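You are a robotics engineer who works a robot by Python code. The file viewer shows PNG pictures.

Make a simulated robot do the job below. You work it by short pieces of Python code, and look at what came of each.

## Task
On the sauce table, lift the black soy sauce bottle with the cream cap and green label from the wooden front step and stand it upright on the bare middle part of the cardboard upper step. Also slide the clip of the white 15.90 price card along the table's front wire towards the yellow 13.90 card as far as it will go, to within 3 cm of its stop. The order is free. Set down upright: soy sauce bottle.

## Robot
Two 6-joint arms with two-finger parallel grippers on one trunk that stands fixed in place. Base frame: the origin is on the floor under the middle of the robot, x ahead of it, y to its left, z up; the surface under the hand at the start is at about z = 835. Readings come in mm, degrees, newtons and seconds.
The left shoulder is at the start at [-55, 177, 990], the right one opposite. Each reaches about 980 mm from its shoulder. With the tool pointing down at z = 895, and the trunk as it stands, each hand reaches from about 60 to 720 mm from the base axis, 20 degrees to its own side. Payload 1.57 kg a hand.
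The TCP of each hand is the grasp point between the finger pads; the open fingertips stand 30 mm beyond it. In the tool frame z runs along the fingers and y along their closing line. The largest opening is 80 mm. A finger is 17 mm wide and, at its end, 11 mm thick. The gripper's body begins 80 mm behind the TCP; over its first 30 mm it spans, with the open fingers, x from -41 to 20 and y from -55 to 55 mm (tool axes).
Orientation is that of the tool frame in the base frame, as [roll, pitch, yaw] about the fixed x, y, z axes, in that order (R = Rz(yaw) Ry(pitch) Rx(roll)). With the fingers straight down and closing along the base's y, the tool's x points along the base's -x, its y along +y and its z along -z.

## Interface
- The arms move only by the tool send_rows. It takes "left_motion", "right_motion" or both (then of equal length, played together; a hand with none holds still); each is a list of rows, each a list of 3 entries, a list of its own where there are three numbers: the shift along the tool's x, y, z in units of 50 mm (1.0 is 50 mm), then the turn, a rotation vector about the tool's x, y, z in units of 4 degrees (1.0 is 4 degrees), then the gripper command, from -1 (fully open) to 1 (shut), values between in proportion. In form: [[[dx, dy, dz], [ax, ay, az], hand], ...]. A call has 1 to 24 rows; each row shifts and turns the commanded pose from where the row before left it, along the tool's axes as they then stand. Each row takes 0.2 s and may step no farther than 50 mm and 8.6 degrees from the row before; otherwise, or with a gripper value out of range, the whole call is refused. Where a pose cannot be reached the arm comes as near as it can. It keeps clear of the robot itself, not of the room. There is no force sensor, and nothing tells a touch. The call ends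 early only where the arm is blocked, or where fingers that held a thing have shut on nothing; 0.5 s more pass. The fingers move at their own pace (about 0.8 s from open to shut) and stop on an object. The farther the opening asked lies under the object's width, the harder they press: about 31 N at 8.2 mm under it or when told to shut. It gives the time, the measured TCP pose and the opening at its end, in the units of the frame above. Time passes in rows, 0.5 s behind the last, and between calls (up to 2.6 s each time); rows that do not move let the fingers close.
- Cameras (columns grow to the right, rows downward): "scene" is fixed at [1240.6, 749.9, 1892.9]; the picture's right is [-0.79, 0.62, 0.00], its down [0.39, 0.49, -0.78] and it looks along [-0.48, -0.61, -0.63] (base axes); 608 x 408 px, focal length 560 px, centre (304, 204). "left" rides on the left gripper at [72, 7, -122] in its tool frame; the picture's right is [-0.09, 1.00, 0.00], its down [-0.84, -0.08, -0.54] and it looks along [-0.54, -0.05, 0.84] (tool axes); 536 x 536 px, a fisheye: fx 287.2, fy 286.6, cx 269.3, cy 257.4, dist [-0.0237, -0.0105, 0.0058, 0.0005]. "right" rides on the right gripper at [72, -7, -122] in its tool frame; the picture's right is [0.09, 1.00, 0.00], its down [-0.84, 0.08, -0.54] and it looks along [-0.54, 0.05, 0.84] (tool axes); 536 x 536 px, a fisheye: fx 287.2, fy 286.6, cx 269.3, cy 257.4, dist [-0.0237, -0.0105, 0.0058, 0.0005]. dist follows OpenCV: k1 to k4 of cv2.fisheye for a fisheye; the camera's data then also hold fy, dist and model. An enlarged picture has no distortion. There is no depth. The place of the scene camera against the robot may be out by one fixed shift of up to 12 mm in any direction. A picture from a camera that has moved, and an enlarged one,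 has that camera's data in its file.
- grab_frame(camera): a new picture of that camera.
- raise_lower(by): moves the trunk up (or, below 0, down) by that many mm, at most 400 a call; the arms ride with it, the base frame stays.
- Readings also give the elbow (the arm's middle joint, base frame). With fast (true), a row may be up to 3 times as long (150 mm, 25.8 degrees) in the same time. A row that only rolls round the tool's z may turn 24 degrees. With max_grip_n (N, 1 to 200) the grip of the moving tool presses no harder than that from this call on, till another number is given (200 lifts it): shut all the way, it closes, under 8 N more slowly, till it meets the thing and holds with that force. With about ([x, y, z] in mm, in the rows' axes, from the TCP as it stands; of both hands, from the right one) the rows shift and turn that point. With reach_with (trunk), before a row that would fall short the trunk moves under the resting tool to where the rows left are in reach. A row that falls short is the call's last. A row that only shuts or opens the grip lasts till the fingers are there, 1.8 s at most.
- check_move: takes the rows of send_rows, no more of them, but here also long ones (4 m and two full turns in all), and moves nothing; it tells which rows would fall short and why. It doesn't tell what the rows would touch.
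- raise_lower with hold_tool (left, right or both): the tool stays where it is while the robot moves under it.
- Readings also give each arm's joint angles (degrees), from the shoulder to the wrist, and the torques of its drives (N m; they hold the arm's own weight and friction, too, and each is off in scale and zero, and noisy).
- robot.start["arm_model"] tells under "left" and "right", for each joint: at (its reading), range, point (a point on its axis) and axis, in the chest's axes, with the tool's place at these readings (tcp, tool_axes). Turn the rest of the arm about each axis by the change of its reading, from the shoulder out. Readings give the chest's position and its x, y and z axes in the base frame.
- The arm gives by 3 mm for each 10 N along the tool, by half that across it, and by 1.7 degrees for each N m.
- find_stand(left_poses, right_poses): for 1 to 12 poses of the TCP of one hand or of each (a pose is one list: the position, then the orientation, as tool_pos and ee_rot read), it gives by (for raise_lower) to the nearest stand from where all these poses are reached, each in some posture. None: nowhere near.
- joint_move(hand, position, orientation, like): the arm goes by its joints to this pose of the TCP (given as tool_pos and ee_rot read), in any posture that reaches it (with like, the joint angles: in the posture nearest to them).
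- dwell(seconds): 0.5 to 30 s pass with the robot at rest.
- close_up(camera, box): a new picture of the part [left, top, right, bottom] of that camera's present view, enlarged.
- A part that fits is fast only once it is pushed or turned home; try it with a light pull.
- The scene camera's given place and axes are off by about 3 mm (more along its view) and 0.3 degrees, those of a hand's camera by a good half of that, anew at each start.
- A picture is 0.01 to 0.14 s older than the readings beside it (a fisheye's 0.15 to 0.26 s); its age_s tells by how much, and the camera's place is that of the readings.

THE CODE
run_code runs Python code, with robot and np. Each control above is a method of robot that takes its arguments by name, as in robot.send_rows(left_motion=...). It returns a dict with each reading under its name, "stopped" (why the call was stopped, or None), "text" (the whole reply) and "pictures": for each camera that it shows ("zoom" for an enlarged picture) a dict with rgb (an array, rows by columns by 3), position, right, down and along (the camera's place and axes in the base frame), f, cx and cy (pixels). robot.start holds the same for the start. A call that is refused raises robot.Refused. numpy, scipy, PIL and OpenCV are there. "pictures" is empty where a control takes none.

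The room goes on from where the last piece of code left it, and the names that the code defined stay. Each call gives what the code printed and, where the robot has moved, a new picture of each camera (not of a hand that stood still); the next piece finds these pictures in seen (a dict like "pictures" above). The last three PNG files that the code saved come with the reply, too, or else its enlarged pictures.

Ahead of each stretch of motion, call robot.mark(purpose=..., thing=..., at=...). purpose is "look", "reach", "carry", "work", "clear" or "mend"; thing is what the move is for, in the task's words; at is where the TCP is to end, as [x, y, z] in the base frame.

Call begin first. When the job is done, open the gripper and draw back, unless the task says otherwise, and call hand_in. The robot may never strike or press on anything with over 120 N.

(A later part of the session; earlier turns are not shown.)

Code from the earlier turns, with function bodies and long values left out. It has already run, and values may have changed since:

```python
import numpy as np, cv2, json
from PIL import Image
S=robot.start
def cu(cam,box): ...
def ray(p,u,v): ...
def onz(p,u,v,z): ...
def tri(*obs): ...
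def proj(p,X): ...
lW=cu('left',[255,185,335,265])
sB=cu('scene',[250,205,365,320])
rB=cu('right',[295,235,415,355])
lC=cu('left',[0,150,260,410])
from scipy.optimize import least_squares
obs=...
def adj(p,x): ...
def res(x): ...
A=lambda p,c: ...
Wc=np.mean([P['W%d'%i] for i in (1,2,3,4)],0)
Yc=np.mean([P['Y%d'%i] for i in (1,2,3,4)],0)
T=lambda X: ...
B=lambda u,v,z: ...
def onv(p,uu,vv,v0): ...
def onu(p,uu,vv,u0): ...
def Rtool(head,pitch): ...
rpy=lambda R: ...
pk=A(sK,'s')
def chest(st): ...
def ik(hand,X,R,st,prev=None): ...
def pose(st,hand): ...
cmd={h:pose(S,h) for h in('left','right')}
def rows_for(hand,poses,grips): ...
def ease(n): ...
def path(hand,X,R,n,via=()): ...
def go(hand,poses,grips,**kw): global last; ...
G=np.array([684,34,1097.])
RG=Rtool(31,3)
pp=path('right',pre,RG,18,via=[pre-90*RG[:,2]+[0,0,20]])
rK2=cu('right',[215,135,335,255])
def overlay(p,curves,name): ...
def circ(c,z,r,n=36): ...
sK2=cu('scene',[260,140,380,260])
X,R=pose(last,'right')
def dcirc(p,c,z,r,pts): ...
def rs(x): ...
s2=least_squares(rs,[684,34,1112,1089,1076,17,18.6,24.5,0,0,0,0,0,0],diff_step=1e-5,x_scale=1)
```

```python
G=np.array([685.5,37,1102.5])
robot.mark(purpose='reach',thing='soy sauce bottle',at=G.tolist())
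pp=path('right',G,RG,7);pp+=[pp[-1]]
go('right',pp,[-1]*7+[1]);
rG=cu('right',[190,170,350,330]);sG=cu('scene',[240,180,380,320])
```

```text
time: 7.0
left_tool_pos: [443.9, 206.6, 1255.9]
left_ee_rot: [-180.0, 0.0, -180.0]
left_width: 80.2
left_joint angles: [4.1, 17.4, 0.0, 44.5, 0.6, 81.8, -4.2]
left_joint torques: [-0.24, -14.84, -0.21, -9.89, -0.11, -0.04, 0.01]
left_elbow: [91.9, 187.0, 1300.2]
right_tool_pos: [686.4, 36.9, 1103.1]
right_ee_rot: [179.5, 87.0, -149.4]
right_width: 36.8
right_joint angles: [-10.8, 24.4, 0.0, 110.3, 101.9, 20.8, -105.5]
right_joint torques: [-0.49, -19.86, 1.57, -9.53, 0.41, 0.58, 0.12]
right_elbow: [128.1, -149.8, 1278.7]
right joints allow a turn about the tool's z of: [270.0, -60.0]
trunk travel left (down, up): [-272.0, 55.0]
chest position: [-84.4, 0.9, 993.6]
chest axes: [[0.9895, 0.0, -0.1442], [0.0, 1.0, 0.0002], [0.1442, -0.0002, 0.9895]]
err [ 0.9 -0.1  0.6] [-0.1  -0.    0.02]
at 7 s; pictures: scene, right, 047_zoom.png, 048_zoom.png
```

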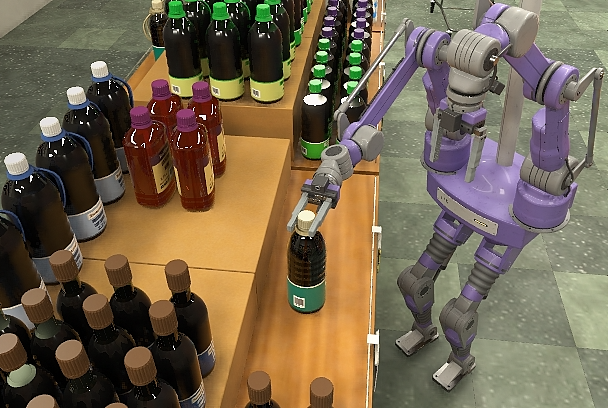

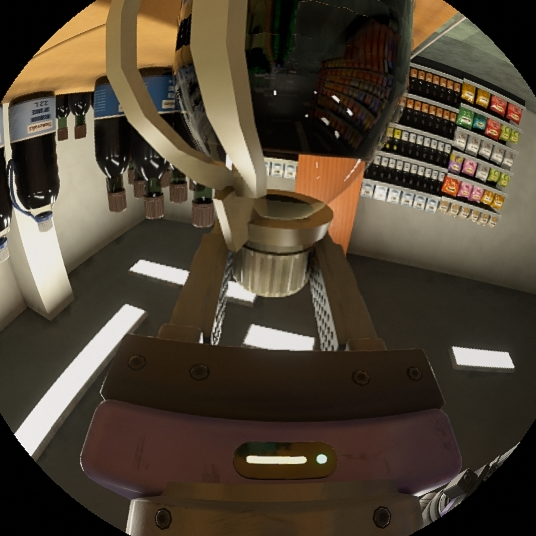

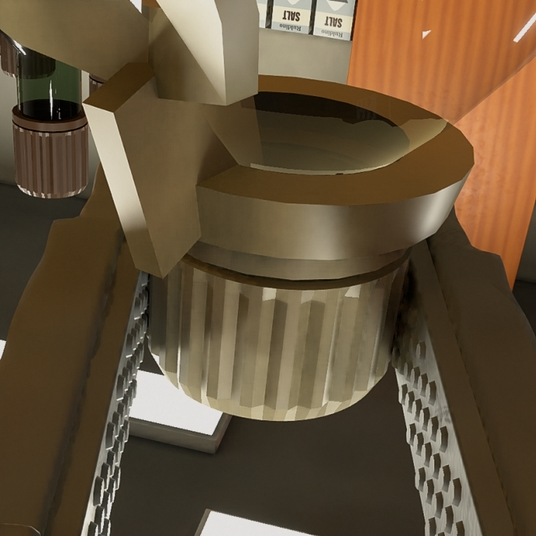

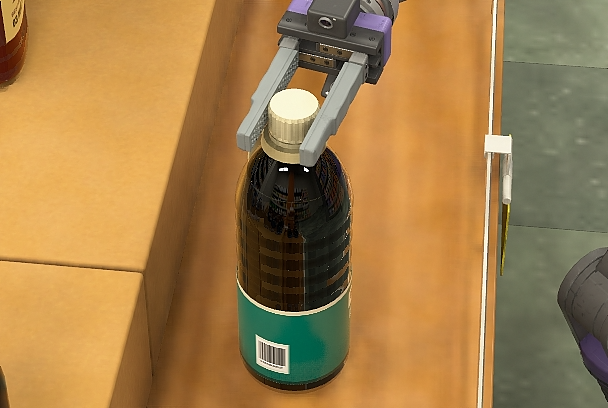

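```python
PL=B(492,682,G[2]+124);RP=Rtool(16,3)
robot.mark(purpose='carry',thing='soy sauce bottle',at=PL.tolist())
pp=[(G+[0,0,dz],RG) for dz in (2,6,13,22,30)]
go('right',pp,1);
rG2=cu('right',[190,170,350,330]);sG2=cu('scene',[240,180,380,320])
```

```text
time: 9.0
left_tool_pos: [445.3, 206.7, 1255.6]
left_ee_rot: [-180.0, -0.1, -180.0]
left_width: 80.2
left_joint angles: [4.1, 17.4, 0.0, 44.4, 0.6, 81.7, -4.2]
left_joint torques: [-0.07, -15.29, -0.46, -9.51, -0.04, 0.05, 0.01]
left_elbow: [91.9, 187.0, 1300.2]
right_tool_pos: [686.5, 38.6, 1131.9]
right_ee_rot: [178.5, 87.3, -150.5]
right_width: 36.8
right_joint angles: [-11.0, 22.1, 0.0, 105.8, 102.7, 20.6, -106.1]
right_joint torques: [0.42, -22.01, 1.7, -14.3, 1.55, 0.99, 0.05]
right_elbow: [117.9, -152.4, 1283.6]
right joints allow a turn about the tool's z of: [280.0, -60.0]
trunk travel left (down, up): [-272.0, 55.0]
chest position: [-84.1, 0.5, 993.9]
chest axes: [[0.9894, 0.0, -0.1453], [0.0, 1.0, -0.0001], [0.1453, 0.0001, 0.9894]]
err [ 1.   1.6 -0.6] [-0.   -0.3   0.07]
at 9 s; pictures: scene, right, 051_zoom.png, 052_zoom.png
```

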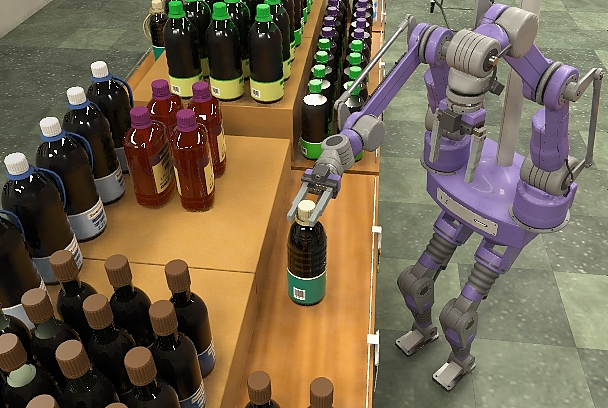

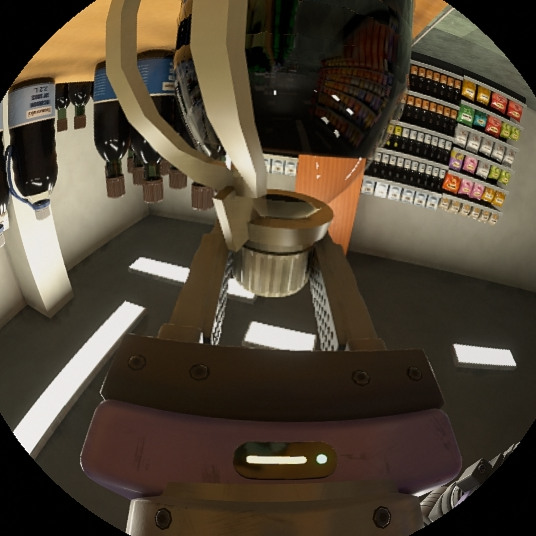

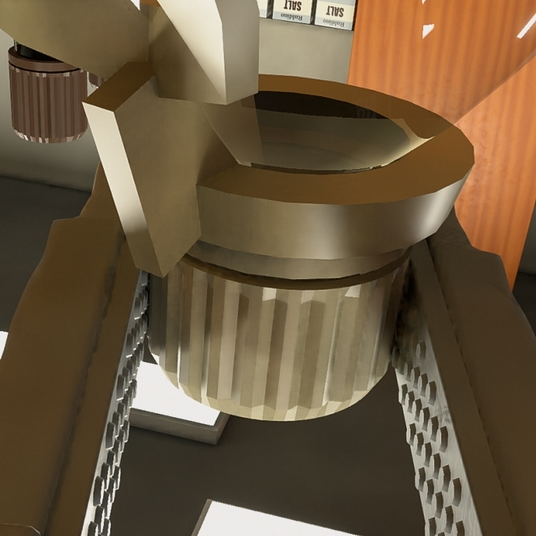

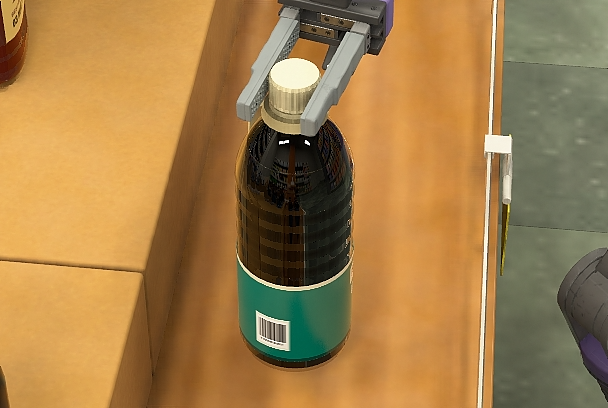

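```python
def vert(p,top,bot,z):
    X=onz(p,*top,z);o,d=ray(p,*bot);t=((X-o)[:2]@d[:2])/(d[:2]@d[:2]);return (z-(o+t*d)[2]).round(1)
print(vert(A(lC,'l'),(43,82),(157,68),960),vert(A(sB,'s'),(118,243),(129,368),960),vert(A(rB,'r'),(85,347),(62,221),960),vert(A(sG2,'s'),(143,273),(153,376),960))
Xc=cmd['right'][0];zt=G[2]+156
top0=np.r_[G[:2],zt];top1=np.r_[PL[:2],zt];dirh=(top1-top0)/np.linalg.norm(top1-top0)
def qb(a,b,c,n=30):return [a*(1-s)**2+2*b*s*(1-s)+c*s*s for s in np.linspace(0,1,n)]
poly=np.array([Xc]+qb(top0-[0,0,70],top0,top0+55*dirh)+qb(top1-50*dirh,top1,top1-[0,0,22]))
def resample(poly,n):
    L=np.r_[0,np.cumsum(np.linalg.norm(np.diff(poly,axis=0),axis=1))]
    return [np.array([np.interp(s*L[-1],L,poly[:,k]) for k in range(3)]) for s in ease(n)]
pp=[(X,Rtool(31-15*((X-top0)@dirh)/np.linalg.norm(top1-top0),3)) for X in resample(poly,22)]
for X,R in pp:print(T(X),ik('right',X,R,last))
print(robot.check_move(right_motion=rows_for('right',pp,1))['text'])
```

```text
134.2 121.0 124.7 121.5
[ 510.5  459.  1134.5] [  10.8   21.7  105.4  101.9   20.6 -105.5  492.2]
[ 510.5  459.  1140.3] [  10.8   21.3  104.4  101.9   20.6 -105.5  494.2]
[ 510.5  459.  1149.6] [  10.9   20.8  103.   101.9   20.6 -105.5  497.6]
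[ 510.5  459.  1161.8] [  10.9   20.   101.   101.9   20.6 -105.5  502.3]
[ 510.5  459.  1176.8] [  10.9   19.3   98.6  102.    20.5 -105.5  508.4]
[ 510.5  459.1 1194. ] [  11.    18.5   95.7  102.    20.5 -105.6  515.9]
[ 510.3  461.1 1212.9] [  10.9   17.9   92.5  102.1   20.4 -105.6  525.3]
[ 509.8  467.4 1232.5] [  10.5   17.8   88.9  102.2   20.4 -105.7  537.2]
[ 508.7  481.  1249.1] [   9.6   18.6   85.5  102.4   20.4 -105.7  550.7]
[ 507.   501.6 1257.5] [   8.3   20.1   83.2  102.7   20.3 -105.8  562.8]
[ 505.1  524.4 1258.5] [   6.8   22.1   81.9  103.    20.3 -106.   572.4]
[ 503.2  547.2 1258.5] [   5.4   24.3   80.6  103.4   20.2 -106.1  581.8]
[ 501.3  569.6 1258.5] [   4.1   26.5   79.2  103.7   20.  -106.3  591.5]
[ 499.5  591.3 1258.5] [   2.9   29.    77.7  104.1   19.8 -106.5  601.3]
[ 497.8  611.9 1258.5] [   1.8   31.5   76.   104.5   19.5 -106.7  610.9]
[ 496.2  630.9 1258.5] [   0.8   34.    74.1  104.9   19.3 -106.9  620.1]
[ 494.8  648.  1257.8] [  -0.    36.6   72.3  105.3   19.  -107.1  628.3]
[ 493.6  662.7 1255.4] [  -0.8   39.    70.9  105.7   18.7 -107.4  634.6]
[ 492.7  673.9 1250.6] [  -1.3   40.8   70.3  105.9   18.5 -107.5  638.3]
[ 492.1  680.2 1244. ] [  -1.6   41.6   70.8  106.1   18.4 -107.6  638.6]
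[ 492.   681.9 1238.5] [  -1.6   41.6   71.8  106.2   18.4 -107.7  637.1]
[ 492.   682.  1236.5] [  -1.6   41.5   72.3  106.2   18.4 -107.7  636.3]
every row is in reach
at 9 s; pictures: scene
```

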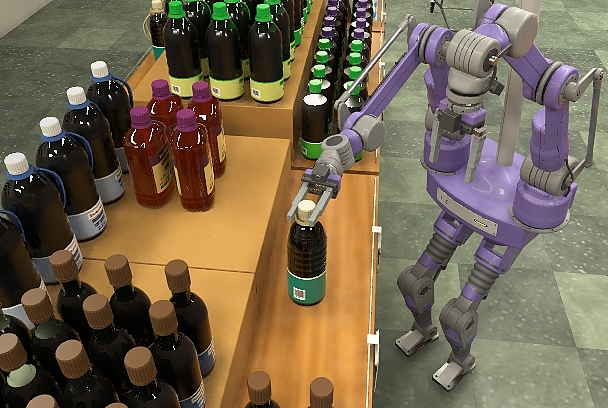

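```python
zt=G[2]+160
top0=np.r_[G[:2],zt];top1=np.r_[PL[:2],zt]
poly=np.array([Xc]+qb(top0-[0,0,70],top0,top0+55*dirh)+qb(top1-50*dirh,top1,top1-[0,0,20]))
pp=[(X,Rtool(31-15*((X-top0)@dirh)/np.linalg.norm(top1-top0),3)) for X in resample(poly,22)]
go('right',pp,1);
rG3=cu('right',[190,170,350,330]);sG3=cu('scene',[150,130,330,310])
```

```text
time: 14.6
left_tool_pos: [445.5, 206.4, 1255.5]
left_ee_rot: [-180.0, -0.1, -180.0]
left_width: 80.2
left_joint angles: [4.1, 17.4, 0.0, 44.5, 0.6, 81.8, -4.2]
left_joint torques: [-0.57, -15.72, 0.13, -10.19, -0.03, 0.09, 0.01]
left_elbow: [91.9, 187.0, 1300.2]
right_tool_pos: [830.1, -134.0, 1241.9]
right_ee_rot: [177.5, 86.9, -166.6]
right_width: 36.8
right_joint angles: [1.6, 41.5, 0.0, 71.1, 105.8, 18.3, -107.2]
right_joint torques: [1.47, -27.85, 1.63, -15.5, 1.42, 1.19, 0.1]
right_elbow: [206.9, -183.2, 1209.1]
right joints allow a turn about the tool's z of: [280.0, -60.0]
trunk travel left (down, up): [-272.0, 55.0]
chest position: [-84.0, 0.3, 993.9]
chest axes: [[0.9894, 0.0, -0.1454], [0.0, 1.0, 0.0002], [0.1454, -0.0002, 0.9894]]
err [-0.2 -0.4 -0.6] [0.1  0.1  0.14]
at 15 s; pictures: scene, right, 057_zoom.png, 058_zoom.png
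```

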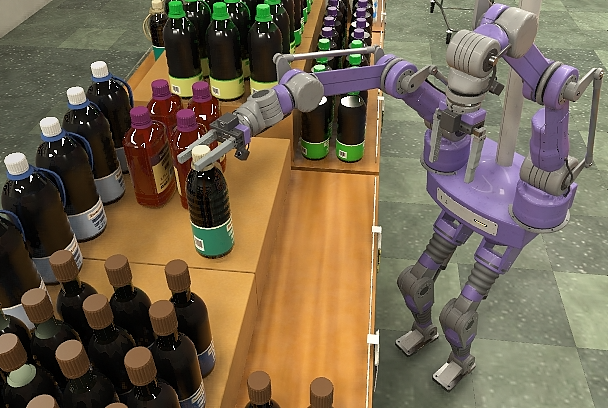

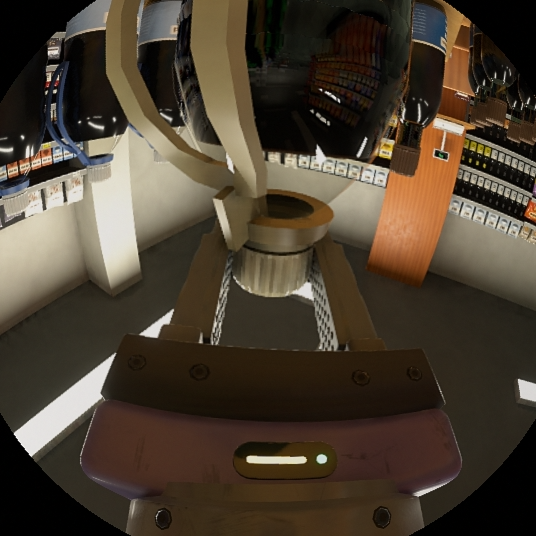

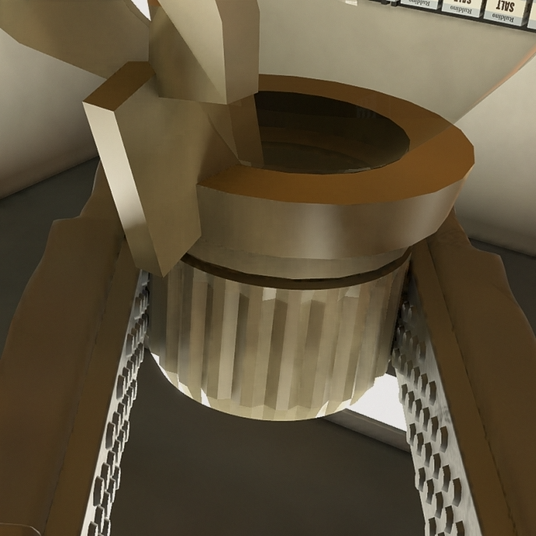

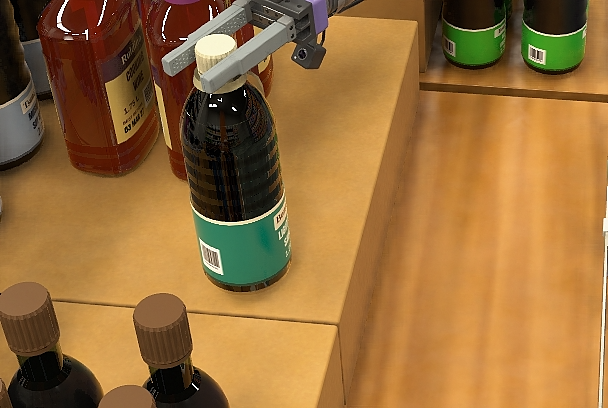

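```python
pp=path('right',np.r_[PL[:2],G[2]+123],RP,6)
go('right',pp,1);
rG4=cu('right',[190,170,350,330]);sG4=cu('scene',[150,130,330,310])
```

```text
time: 15.8
left_tool_pos: [443.2, 207.6, 1256.0]
left_ee_rot: [-180.0, 0.0, -180.0]
left_width: 80.2
left_joint angles: [4.1, 17.2, 0.0, 44.8, 0.6, 81.8, -4.2]
left_joint torques: [-0.46, -16.12, -0.07, -9.73, -0.08, 0.05, -0.01]
left_elbow: [92.9, 184.6, 1298.0]
right_tool_pos: [828.4, -132.3, 1232.6]
right_ee_rot: [177.6, 87.1, -166.4]
right_width: 36.8
right_joint angles: [1.6, 40.9, 0.0, 73.9, 106.3, 18.3, -107.7]
right_joint torques: [1.98, -21.78, 1.71, -7.89, -0.2, -0.19, 0.19]
right_elbow: [204.0, -182.4, 1215.5]
right joints allow a turn about the tool's z of: [280.0, -60.0]
trunk travel left (down, up): [-272.0, 55.0]
chest position: [-85.1, -0.4, 995.0]
chest axes: [[0.9896, 0.0, -0.1435], [0.0, 1.0, -0.0001], [0.1435, 0.0001, 0.9896]]
err [-1.9  1.3  7.1] [-0.   -0.1   0.12]
at 16 s; pictures: scene, right, 061_zoom.png, 062_zoom.png
```

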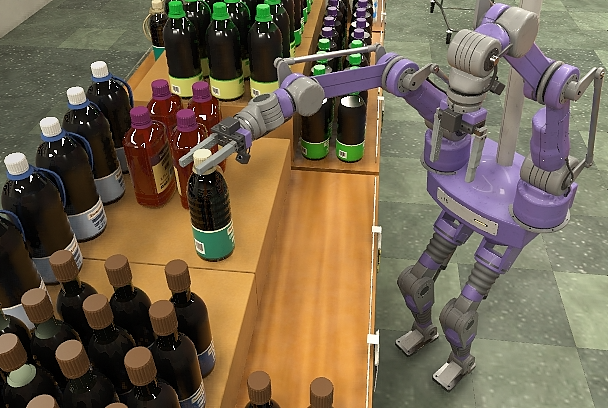

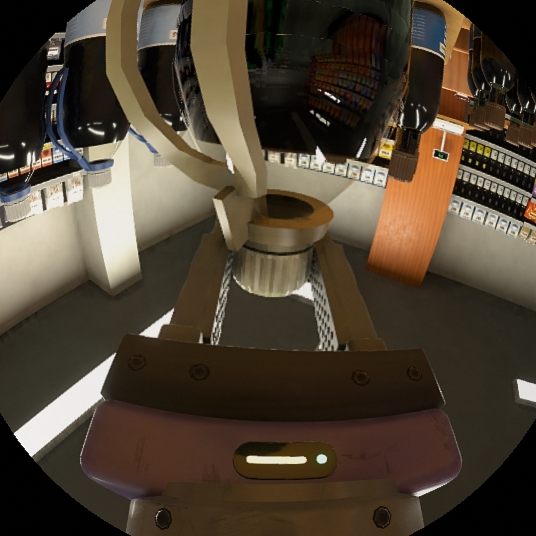

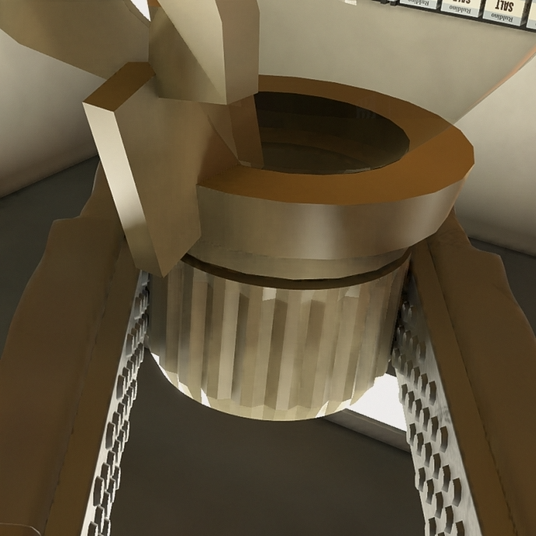

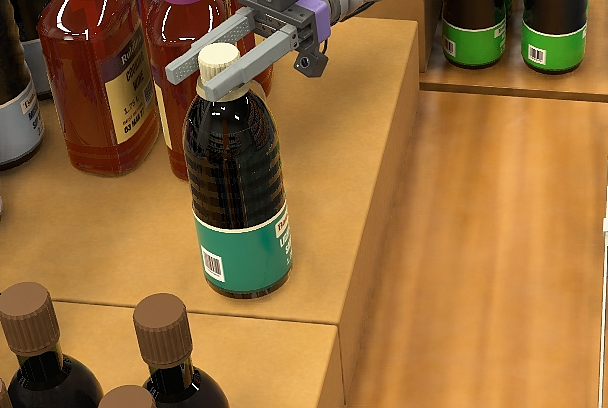

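```python
X0=cmd['right'][0]+[0,0,3];XB=X0-150*RP[:,2]+[0,0,10]
robot.mark(purpose='clear',thing='soy sauce bottle',at=XB.tolist())
pp=[(X0,RP),(X0,RP)]+[(X,RP) for X in resample(np.array(qb(X0,X0-15*RP[:,2]+[0,0,8],XB)),10)]
go('right',pp,[1]+[-1]*11);
sG5=cu('scene',[150,130,330,310])
```

```text
time: 19.9
left_tool_pos: [443.7, 207.5, 1256.1]
left_ee_rot: [-180.0, 0.0, -180.0]
left_width: 80.2
left_joint angles: [4.1, 17.4, 0.0, 44.5, 0.6, 81.7, -4.2]
left_joint torques: [0.31, -15.62, -0.52, -9.74, -0.08, 0.03, 0.01]
left_elbow: [96.4, 184.0, 1299.5]
right_tool_pos: [687.2, -175.6, 1244.6]
right_ee_rot: [176.6, 87.2, -167.3]
right_width: 80.2
right_joint angles: [6.9, 12.4, 0.0, 89.1, 103.2, 23.5, -104.2]
right_joint torques: [2.01, -16.88, 1.5, -10.43, 0.64, 0.21, 0.05]
right_elbow: [66.4, -184.6, 1309.2]
right joints allow a turn about the tool's z of: [270.0, -70.0]
trunk travel left (down, up): [-272.0, 55.0]
chest position: [-84.8, -0.5, 994.7]
chest axes: [[0.9895, 0.0, -0.1442], [0.0, 1.0, 0.0], [0.1442, 0.0, 0.9895]]
err [ 0.9 -0.7 -1.8] [-0.1  -0.2   0.16]
at 20 s; pictures: scene, right, 065_zoom.png
```

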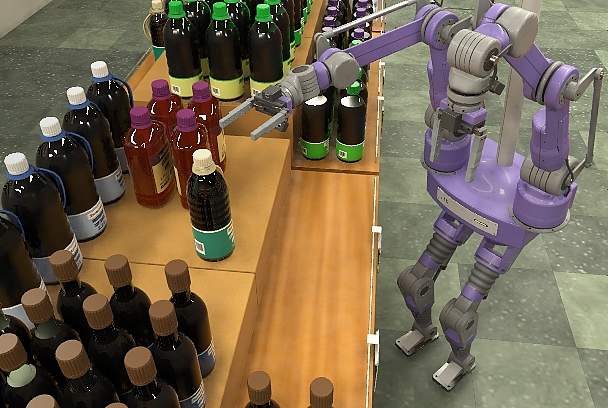

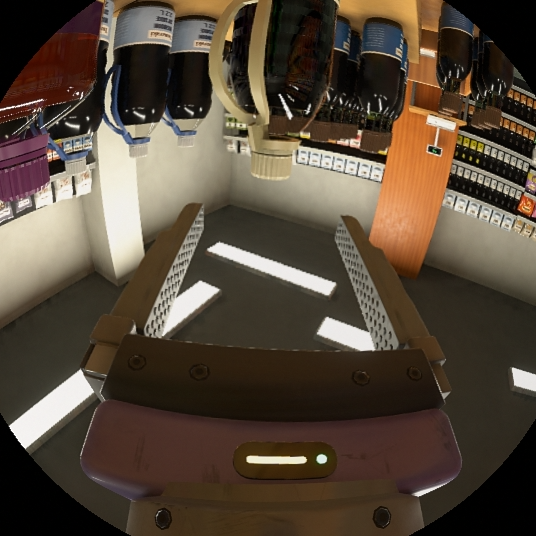

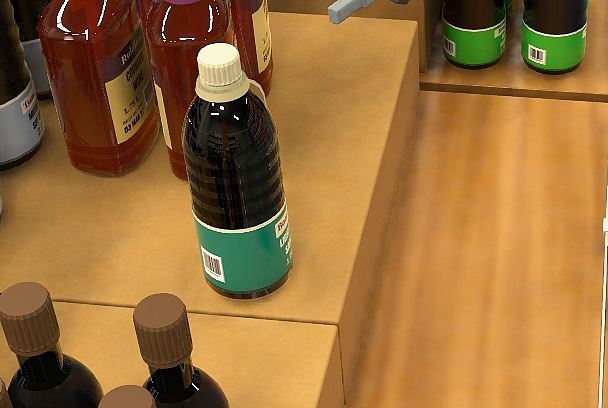

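```python
pl0=A(S['pictures']['left'],'l');print([T(onz(pl0,*q,836)) for q in((318,326),(346,305),(370,318))])
RC=Rtool(45.05,90);H=np.r_[Wc[:2],935.]
pp=path('left',H,RC,17,via=[H+[-15,-3,130]])
for X,R in pp:print(X.round(),ik('left',X,R,last))
gr=list(np.linspace(-1,-0.25,9))+[-0.25]*8
print(robot.check_move(left_motion=rows_for('left',pp,gr))['text'])
```

```text
[array([887.2, 469.1, 836. ]), array([889.9, 367.4, 836. ]), array([987.1, 357.2, 836. ])]
[ 448.  207. 1252.] [  4.2  17.4  45.6  -0.6  81.7   3.8 640.2]
[ 458.  209. 1241.] [  4.2  18.3  47.4  -0.6  81.7   2.5 638.8]
[ 474.  210. 1225.] [  4.3  19.8  50.1  -0.6  81.7   0.6 637.1]
[ 494.  213. 1204.] [  4.4  22.   53.2  -0.6  81.7  -1.9 635.6]
[ 516.  215. 1179.] [  4.4  24.7  56.5  -0.6  81.7  -4.9 634.8]
[ 539.  218. 1152.] [  4.5  27.9  59.7  -0.7  81.7  -8.3 634.8]
[ 561.  221. 1123.] [  4.6  31.4  62.7  -0.7  81.7 -12.  635.6]
[ 582.  223. 1095.] [  4.6  35.   65.5  -0.7  81.7 -15.9 636.8]
[ 600.  225. 1066.] [  4.6  38.5  68.   -0.7  81.7 -19.8 638.2]
[ 615.  227. 1039.] [  4.7  41.6  70.4  -0.7  81.7 -23.7 639.2]
[ 627.  229. 1014.] [  4.7  44.3  72.8  -0.7  81.7 -27.4 639.7]
[636. 230. 992.] [  4.7  46.3  75.   -0.7  81.7 -30.9 639.5]
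[642. 231. 973.] [  4.7  47.8  77.2  -0.7  81.7 -34.  638.6]
[646. 231. 957.] [  4.7  48.9  79.1  -0.7  81.7 -36.6 637.2]
[649. 232. 945.] [  4.7  49.5  80.7  -0.7  81.7 -38.5 635.8]
[650. 232. 938.] [  4.7  49.8  81.7  -0.7  81.7 -39.8 634.6]
[650. 232. 935.] [  4.7  49.9  82.1  -0.7  81.7 -40.3 634.2]
every row is in reach
at 20 s; pictures: scene
```

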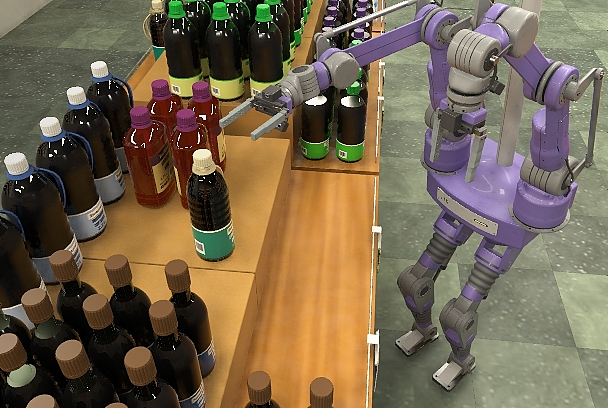

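```python
robot.mark(purpose='reach',thing='clip of the white 15.90 price card',at=[float(Wc[0]),float(Wc[1]),884.0])
go('left',pp,gr);
lH=cu('left',[190,110,350,270]);sH=cu('scene',[325,290,425,390])
```

```text
time: 23.7
left_tool_pos: [649.3, 232.9, 934.7]
left_ee_rot: [-179.9, 0.1, -135.1]
left_width: 50.2
left_joint angles: [4.7, 49.5, 0.0, 82.3, 0.7, 81.6, 40.1]
left_joint torques: [0.09, -23.77, -0.37, -11.61, -0.03, -0.07, -0.04]
left_elbow: [234.6, 197.0, 1171.3]
right_tool_pos: [686.9, -175.8, 1244.8]
right_ee_rot: [176.6, 87.2, -167.4]
right_width: 80.2
right_joint angles: [6.9, 12.3, 0.0, 89.1, 103.1, 23.5, -104.2]
right_joint torques: [2.03, -16.6, 1.85, -10.73, 0.62, 0.2, 0.05]
right_elbow: [66.4, -184.6, 1309.2]
left joints allow a turn about the tool's z of: [210.0, -130.0]
trunk travel left (down, up): [-272.0, 55.0]
chest position: [-85.0, -0.5, 994.7]
chest axes: [[0.9896, 0.0, -0.144], [0.0, 1.0, 0.0001], [0.144, -0.0001, 0.9896]]
err [-0.8  0.9 -0.3] [ 0.1  -0.1   0.15]
at 24 s; pictures: scene, left, 070_zoom.png, 071_zoom.png
```

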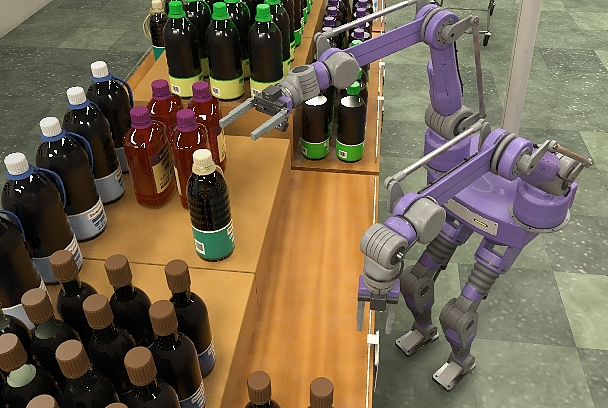

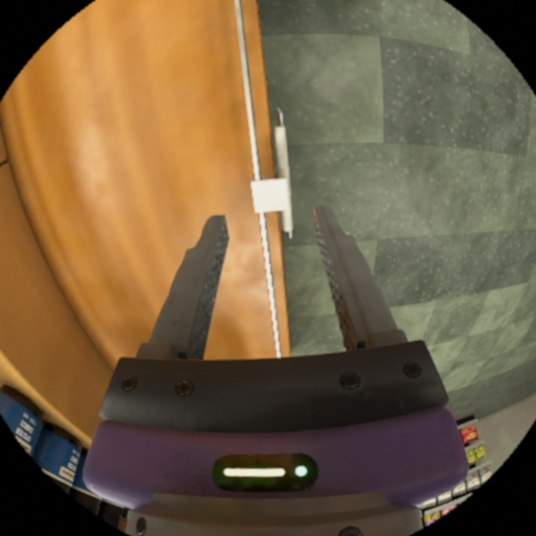

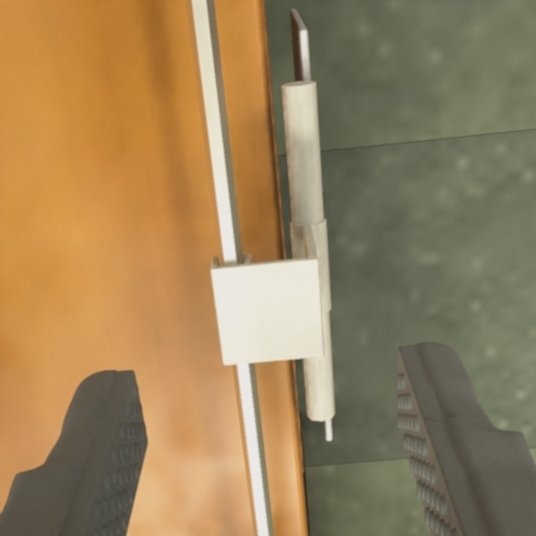

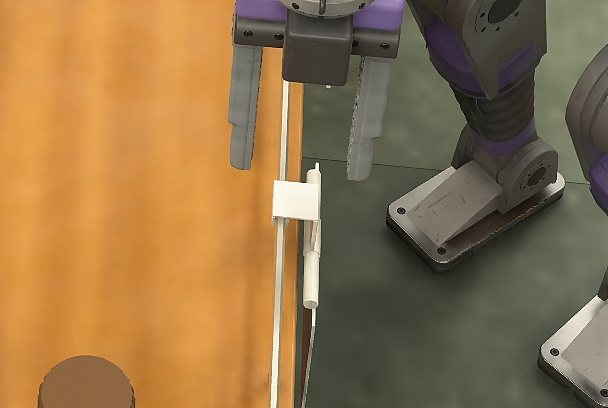

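```python
cH={'W1':(211,268),'W2':(318,259),'W3':(323,356),'W4':(223,366)}
for n,q in cH.items():
    o=[(A(p,c),u,v) for c,p,u,v in obs[n]]
    X1,e1=tri((lH,*q),*o);X2,e2=tri((lH,*q),o[0]);X3,e3=tri((lH,*q),(lW,*obs[n][1][2:]))
    print(n,T(X1),e1,T(X2),e2,T(X3),e3)
print('tips',[ (T(tri((lH,*a),(A(sH,'s'),*b))[0]),tri((lH,*a),(A(sH,'s'),*b))[1]) for a,b in(((147,440),(250,169)),((399,425),(348,178)))])
X,R=pose(last,'left');print('TCP',T(X))
for q in((133,371),(147,440),(399,347),(399,425)):print(T(onz(lH,*q,X[2]-30)))
print([T(onz(A(sH,'s'),*q,X[2]-30)) for q in((250,169),(348,178))])
print('cam in tool',R.T@(lH['position']-X))
pl=seen['left'];print('wire',[T(onz(pl,*q,863)) for q in((238,5),(246,80),(256,170),(270,280),(279,350))])
```

```text
W1 [611.5 307.7 867.3] [1.3, 0.9, 0.5, 0.4] [611.2 307.6 866.1] [0.9, 0.9] [608.1 306.  874.6] [0.4, 0.4]
W2 [611.4 283.7 867.9] [1.6, 0.6, 0.8, 0.4] [611.1 283.1 867.1] [1.1, 1.1] [608.  282.4 875.3] [0.6, 0.6]
W3 [634.8 283.6 867.5] [1.3, 0.1, 0.7, 0.7] [634.8 283.  867.4] [0.7, 0.7] [631.1 282.5 874.6] [0.5, 0.5]
W4 [635.4 307.7 867.7] [1.0, 0.9, 0.7, 0.6] [635.3 307.7 866.9] [0.9, 0.9] [631.  305.9 875.8] [0.5, 0.5]
tips [(array([634.4, 322.1, 903.4]), [1.0, 1.0]), (array([634.9, 270.2, 905.1]), [1.3, 1.3])]
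TCP [623.6 295.  934.7]
[618.2 321.  904.7]
[633.8 320.9 904.7]
[618.1 268.7 904.7]
[635.2 268.8 904.7]
[array([635.1, 323.2, 904.7]), array([634.7, 271.5, 904.7])]
cam in tool [  71.63938141    6.16595352 -122.63616941]
wire [array([483.5, 302. , 863. ]), array([540.1, 302.4, 863. ]), array([604.1, 302.7, 863. ]), array([699.8, 302. , 863. ]), array([795.6, 301.3, 863. ])]
at 24 s; pictures: none, as the robot has not moved
```

```python
GC=B(622.5,296.0,884)
robot.mark(purpose='reach',thing='clip of the white 15.90 price card',at=GC.tolist())
pp=path('left',GC,RC,6);pp+=[pp[-1]]
go('left',pp,[-0.25]*6+[1],max_grip_n=14);
lG=cu('left',[190,140,350,300]);sH2=cu('scene',[325,290,425,390])
print(T(pose(last,'left')[0]))
```

```text
time: 27.1
left_tool_pos: [647.9, 232.5, 883.4]
left_ee_rot: [180.0, 0.1, -135.1]
left_width: 24.3
left_joint angles: [4.6, 50.6, 0.0, 90.7, 0.6, 81.7, 40.2]
left_joint torques: [-1.37, -23.91, -0.21, -12.16, 0.35, -0.62, -0.03]
left_elbow: [236.3, 196.4, 1167.0]
right_tool_pos: [686.7, -175.5, 1245.0]
right_ee_rot: [176.9, 87.2, -167.1]
right_width: 80.2
right_joint angles: [6.9, 12.3, 0.0, 89.1, 103.2, 23.5, -104.2]
right_joint torques: [1.8, -16.82, 1.67, -10.63, 0.61, 0.14, 0.0]
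right_elbow: [66.4, -184.6, 1309.2]
left joints allow a turn about the tool's z of: [210.0, -130.0]
trunk travel left (down, up): [-272.0, 55.0]
chest position: [-85.2, -0.4, 994.7]
chest axes: [[0.9896, 0.0, -0.1439], [0.0, 1.0, -0.0001], [0.1439, 0.0001, 0.9896]]
err [-1.4  1.1 -0.6] [ 0.   -0.1   0.15]
[622.3 294.3 883.4]
at 27 s; pictures: scene, left, 074_zoom.png, 075_zoom.png
```

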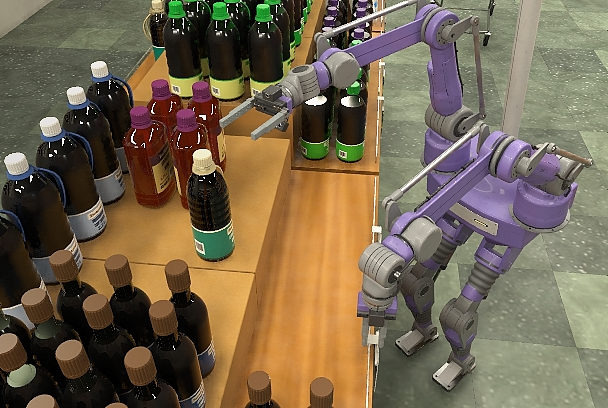

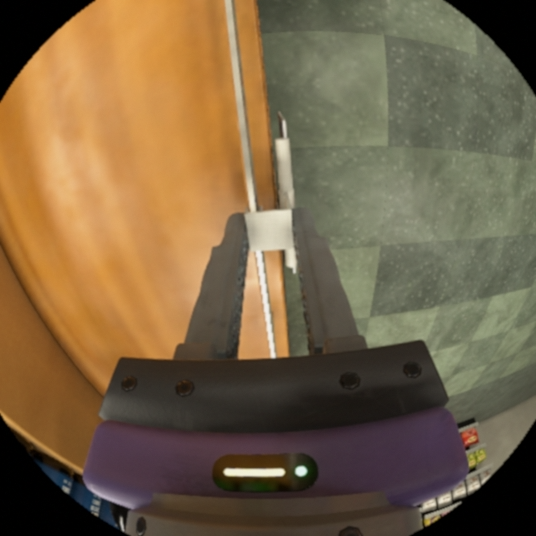

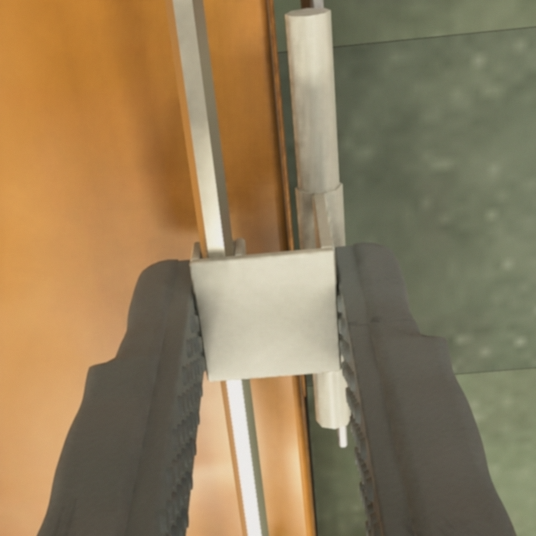

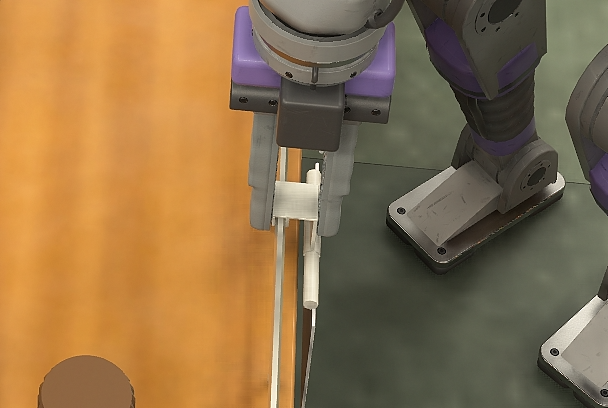

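```python
robot.mark(purpose='work',thing='clip of the white 15.90 price card',at=B(372,295.3,884).tolist())
pp=path('left',B(410,295.3,884),RC,20)
go('left',pp,1);
lG2=cu('left',[190,140,350,300]);lG2b=cu('left',[170,0,370,200]);sH3=cu('scene',[320,205,440,325])
print(T(pose(last,'left')[0]))
```

```text
time: 31.3
left_tool_pos: [498.2, 82.7, 884.7]
left_ee_rot: [-179.8, 0.4, -135.0]
left_width: 24.3
left_joint angles: [-10.2, 25.0, 0.0, 111.9, -1.7, 81.6, 55.3]
left_joint torques: [-2.81, -18.53, -0.44, -12.13, 0.58, -0.15, 0.01]
left_elbow: [130.8, 150.5, 1278.3]
right_tool_pos: [687.1, -175.1, 1244.9]
right_ee_rot: [176.9, 87.2, -167.1]
right_width: 80.2
right_joint angles: [6.8, 12.3, 0.0, 89.1, 103.2, 23.4, -104.3]
right_joint torques: [1.68, -16.78, 1.44, -10.59, 0.61, 0.15, 0.08]
right_elbow: [66.4, -184.6, 1309.2]
left joints allow a turn about the tool's z of: [220.0, -110.0]
trunk travel left (down, up): [-272.0, 55.0]
chest position: [-84.9, -0.4, 994.7]
chest axes: [[0.9895, 0.0, -0.1442], [0.0, 1.0, -0.0002], [0.1442, 0.0002, 0.9895]]
err [-0.5  1.2  0.7] [ 0.2  -0.4   0.05]
[410.5 294.2 884.7]
at 31 s; pictures: scene, left, 078_zoom.png, 079_zoom.png, 080_zoom.png
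```

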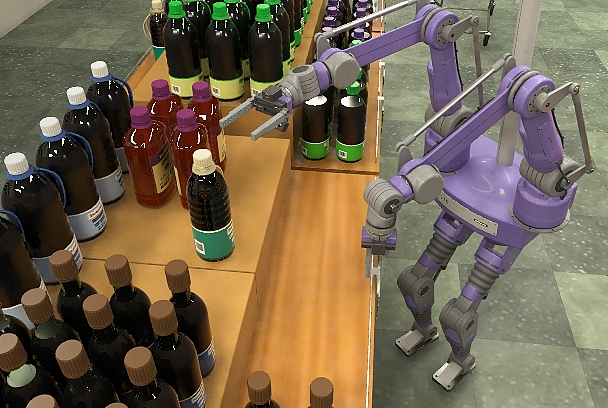

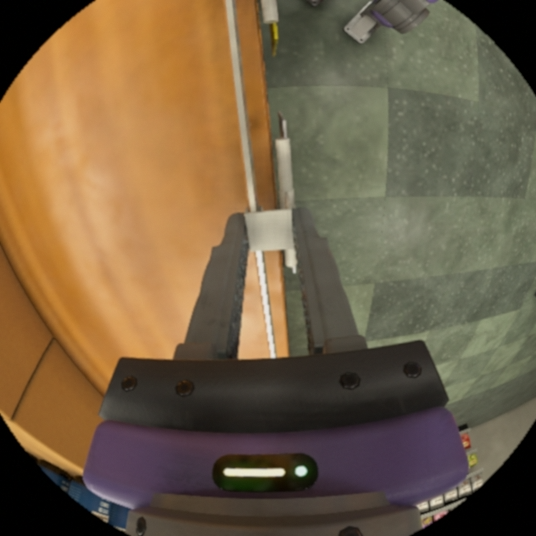

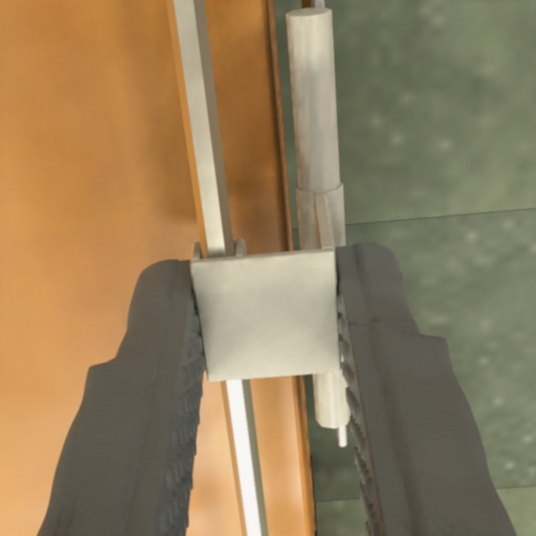

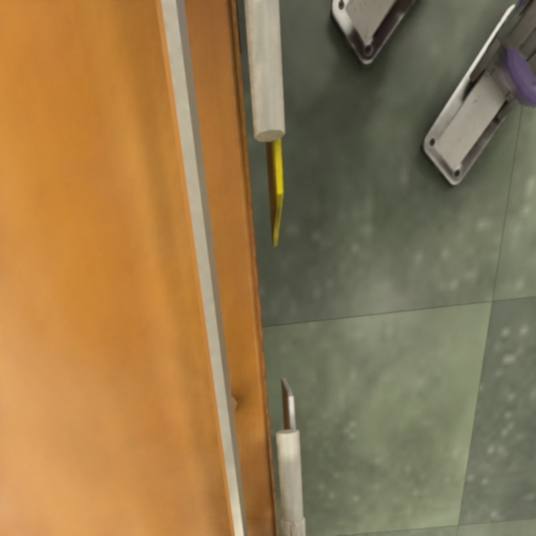

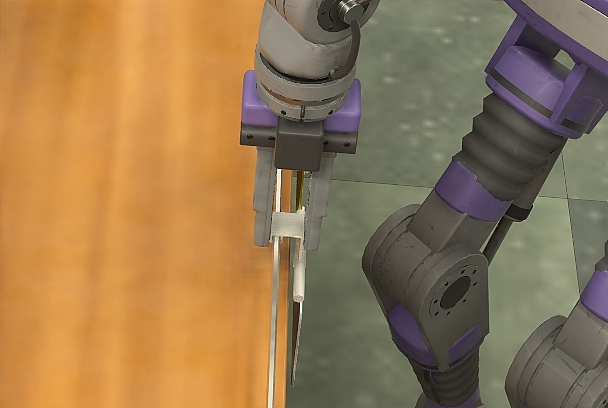

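```python
print('post',T(onz(lG2b,233,403,836)),'white edge',T(onz(lG2b,291,396,831)),'yellow edge',T(onz(lG2b,280,195,831)),'clip front',T(onz(lG2,260,256,867.5)))
```

```text
post [355.1 301.  836. ] white edge [355.3 280.6 831. ] yellow edge [303.2 280.6 831. ] clip front [398.6 294.4 867.5]
at 31 s; pictures: none, as the robot has not moved
```

```python
robot.mark(purpose='work',thing='clip of the white 15.90 price card',at=B(367,295.0,884).tolist())
pp=[(B(u,295.0,884),RC) for u in (407,401,394,387,381,377,374,371,369,367)]
go('left',pp,1);
lG3=cu('left',[190,140,350,300]);lG3b=cu('left',[170,40,370,240])
print(T(pose(last,'left')[0]))
```

```text
time: 33.5
left_tool_pos: [471.7, 55.7, 884.3]
left_ee_rot: [-179.9, 0.8, -135.0]
left_width: 24.4
left_joint angles: [-13.8, 22.0, 0.0, 114.1, -2.7, 81.6, 59.0]
left_joint torques: [-8.95, -19.1, -0.52, -7.78, 3.53, 1.85, 0.03]
left_elbow: [110.9, 146.2, 1286.9]
right_tool_pos: [688.3, -173.2, 1244.8]
right_ee_rot: [177.8, 87.2, -166.3]
right_width: 80.2
right_joint angles: [6.9, 12.3, 0.0, 89.2, 103.2, 23.4, -104.2]
right_joint torques: [1.67, -16.9, 1.82, -10.49, 0.57, 0.18, 0.12]
right_elbow: [66.4, -184.6, 1309.2]
left joints allow a turn about the tool's z of: [230.0, -110.0]
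trunk travel left (down, up): [-272.0, 55.0]
chest position: [-84.2, 0.2, 994.2]
chest axes: [[0.9894, -0.0001, -0.145], [0.0, 1.0, -0.0011], [0.145, 0.0011, 0.9894]]
err [3.6 4.4 0.3] [ 0.1  -0.8   0.05]
[372.7 294.5 884.3]
at 34 s; pictures: scene, left, 083_zoom.png, 084_zoom.png
```

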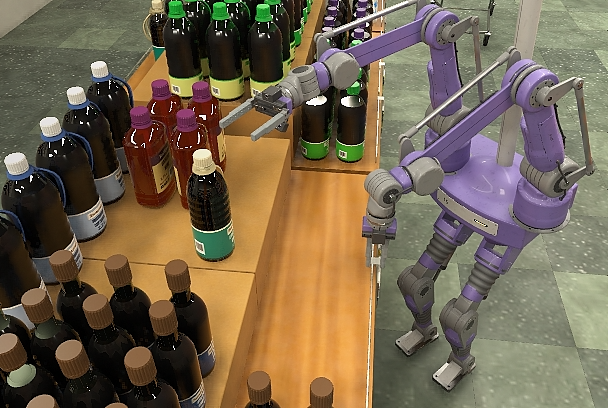

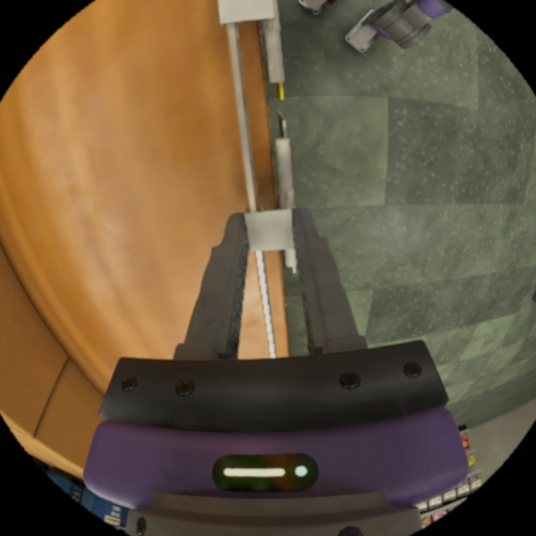

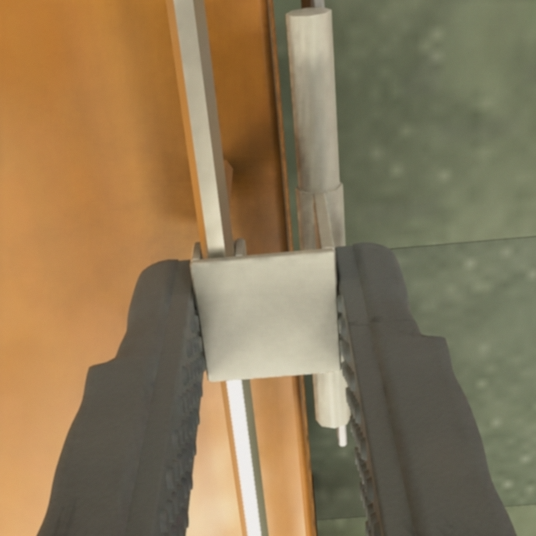

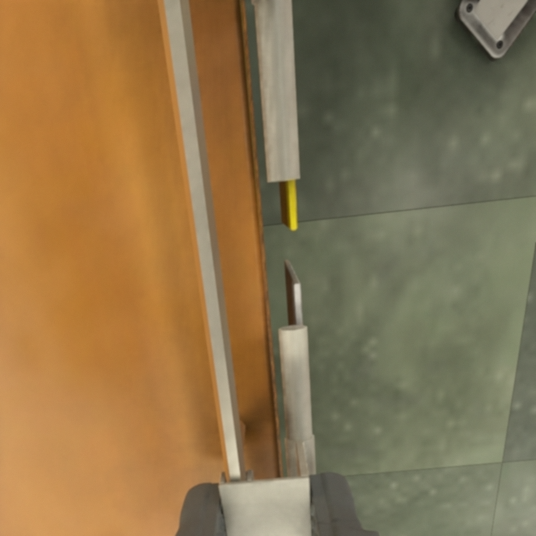

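```python
X0=B(371,295,884);XE=B(371,285,1050)
robot.mark(purpose='clear',thing='clip of the white 15.90 price card',at=XE.tolist())
pp=[(X0,RC),(X0,RC)]+[(X,RC) for X in resample(np.array(qb(X0,X0+[0,0,90],XE)),9)]
go('left',pp,[-0.25,-0.25]+[-1]*9);
lE=cu('left',[190,60,350,220]);sE=cu('scene',[330,205,420,295]);sF=cu('scene',[90,90,330,310])
print(T(pose(last,'left')[0]))
```

```text
time: 36.1
left_tool_pos: [463.7, 61.0, 1051.1]
left_ee_rot: [-179.8, 0.0, -135.0]
left_width: 79.5
left_joint angles: [-13.8, 11.7, 0.0, 86.9, -2.0, 81.9, 58.9]
left_joint torques: [-1.61, -15.83, 0.0, -11.86, -0.09, -0.1, 0.05]
left_elbow: [62.4, 160.2, 1310.8]
right_tool_pos: [686.2, -175.4, 1244.5]
right_ee_rot: [176.7, 87.3, -167.3]
right_width: 80.2
right_joint angles: [6.8, 12.3, 0.0, 89.1, 103.2, 23.4, -104.3]
right_joint torques: [1.45, -16.75, 1.62, -10.55, 0.59, 0.11, 0.07]
right_elbow: [66.4, -184.6, 1309.2]
left joints allow a turn about the tool's z of: [230.0, -110.0]
trunk travel left (down, up): [-272.0, 55.0]
chest position: [-84.0, 0.0, 994.3]
chest axes: [[0.9896, 0.0, -0.1441], [0.0, 1.0, 0.0], [0.1441, 0.0, 0.9896]]
err [-0.1 -0.2  1.1] [0.2  0.   0.05]
[ 370.8  285.1 1051.1]
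at 36 s; pictures: scene, left, 087_zoom.png, 088_zoom.png, 089_zoom.png
```

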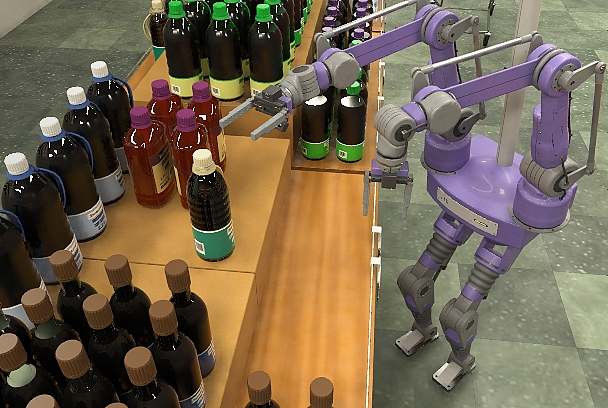

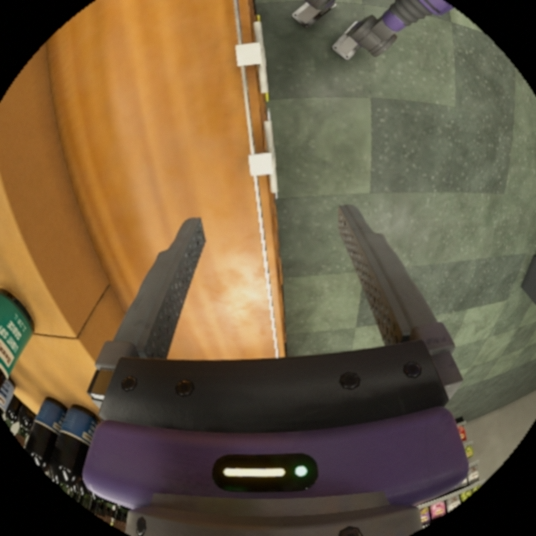

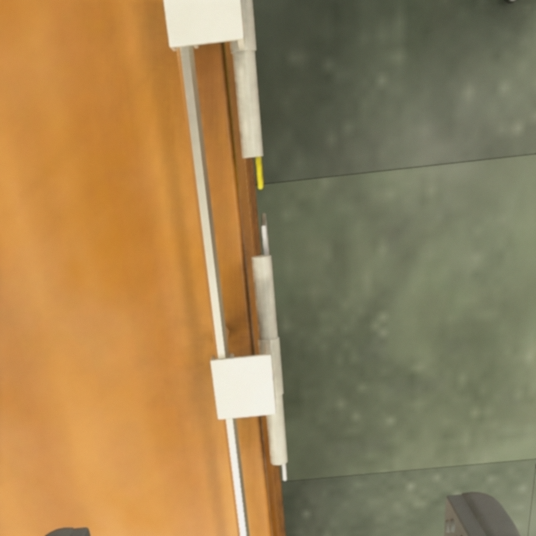

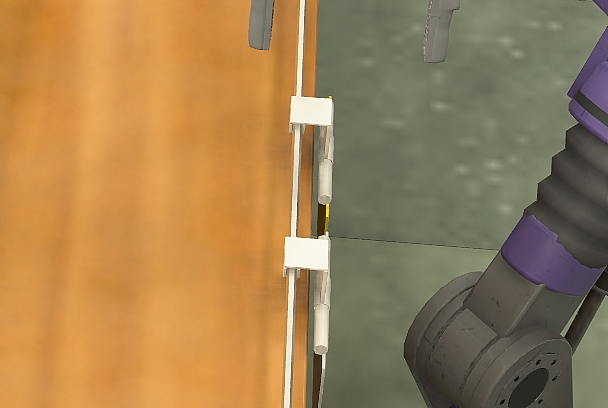

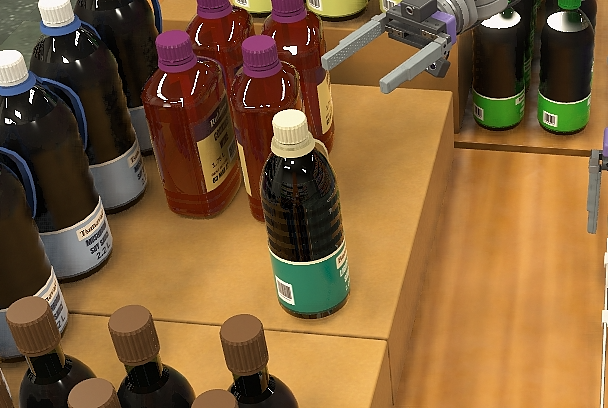

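```python
print('white',T(onz(A(sE,'s'),307,253,867.5)),T(onz(lE,243,387,867.5)),'yellow',T(onz(A(sE,'s'),312,111,867)),'yellow at start',T(Yc))
```

```text
white [375.7 295.8 867.5] [373.8 294.7 867.5] yellow [253.2 295.5 867. ] yellow at start [252.7 296.2 866.8]
at 36 s; pictures: none, as the robot has not moved
```

Request:
hand_in()

```text
Handed in.
```

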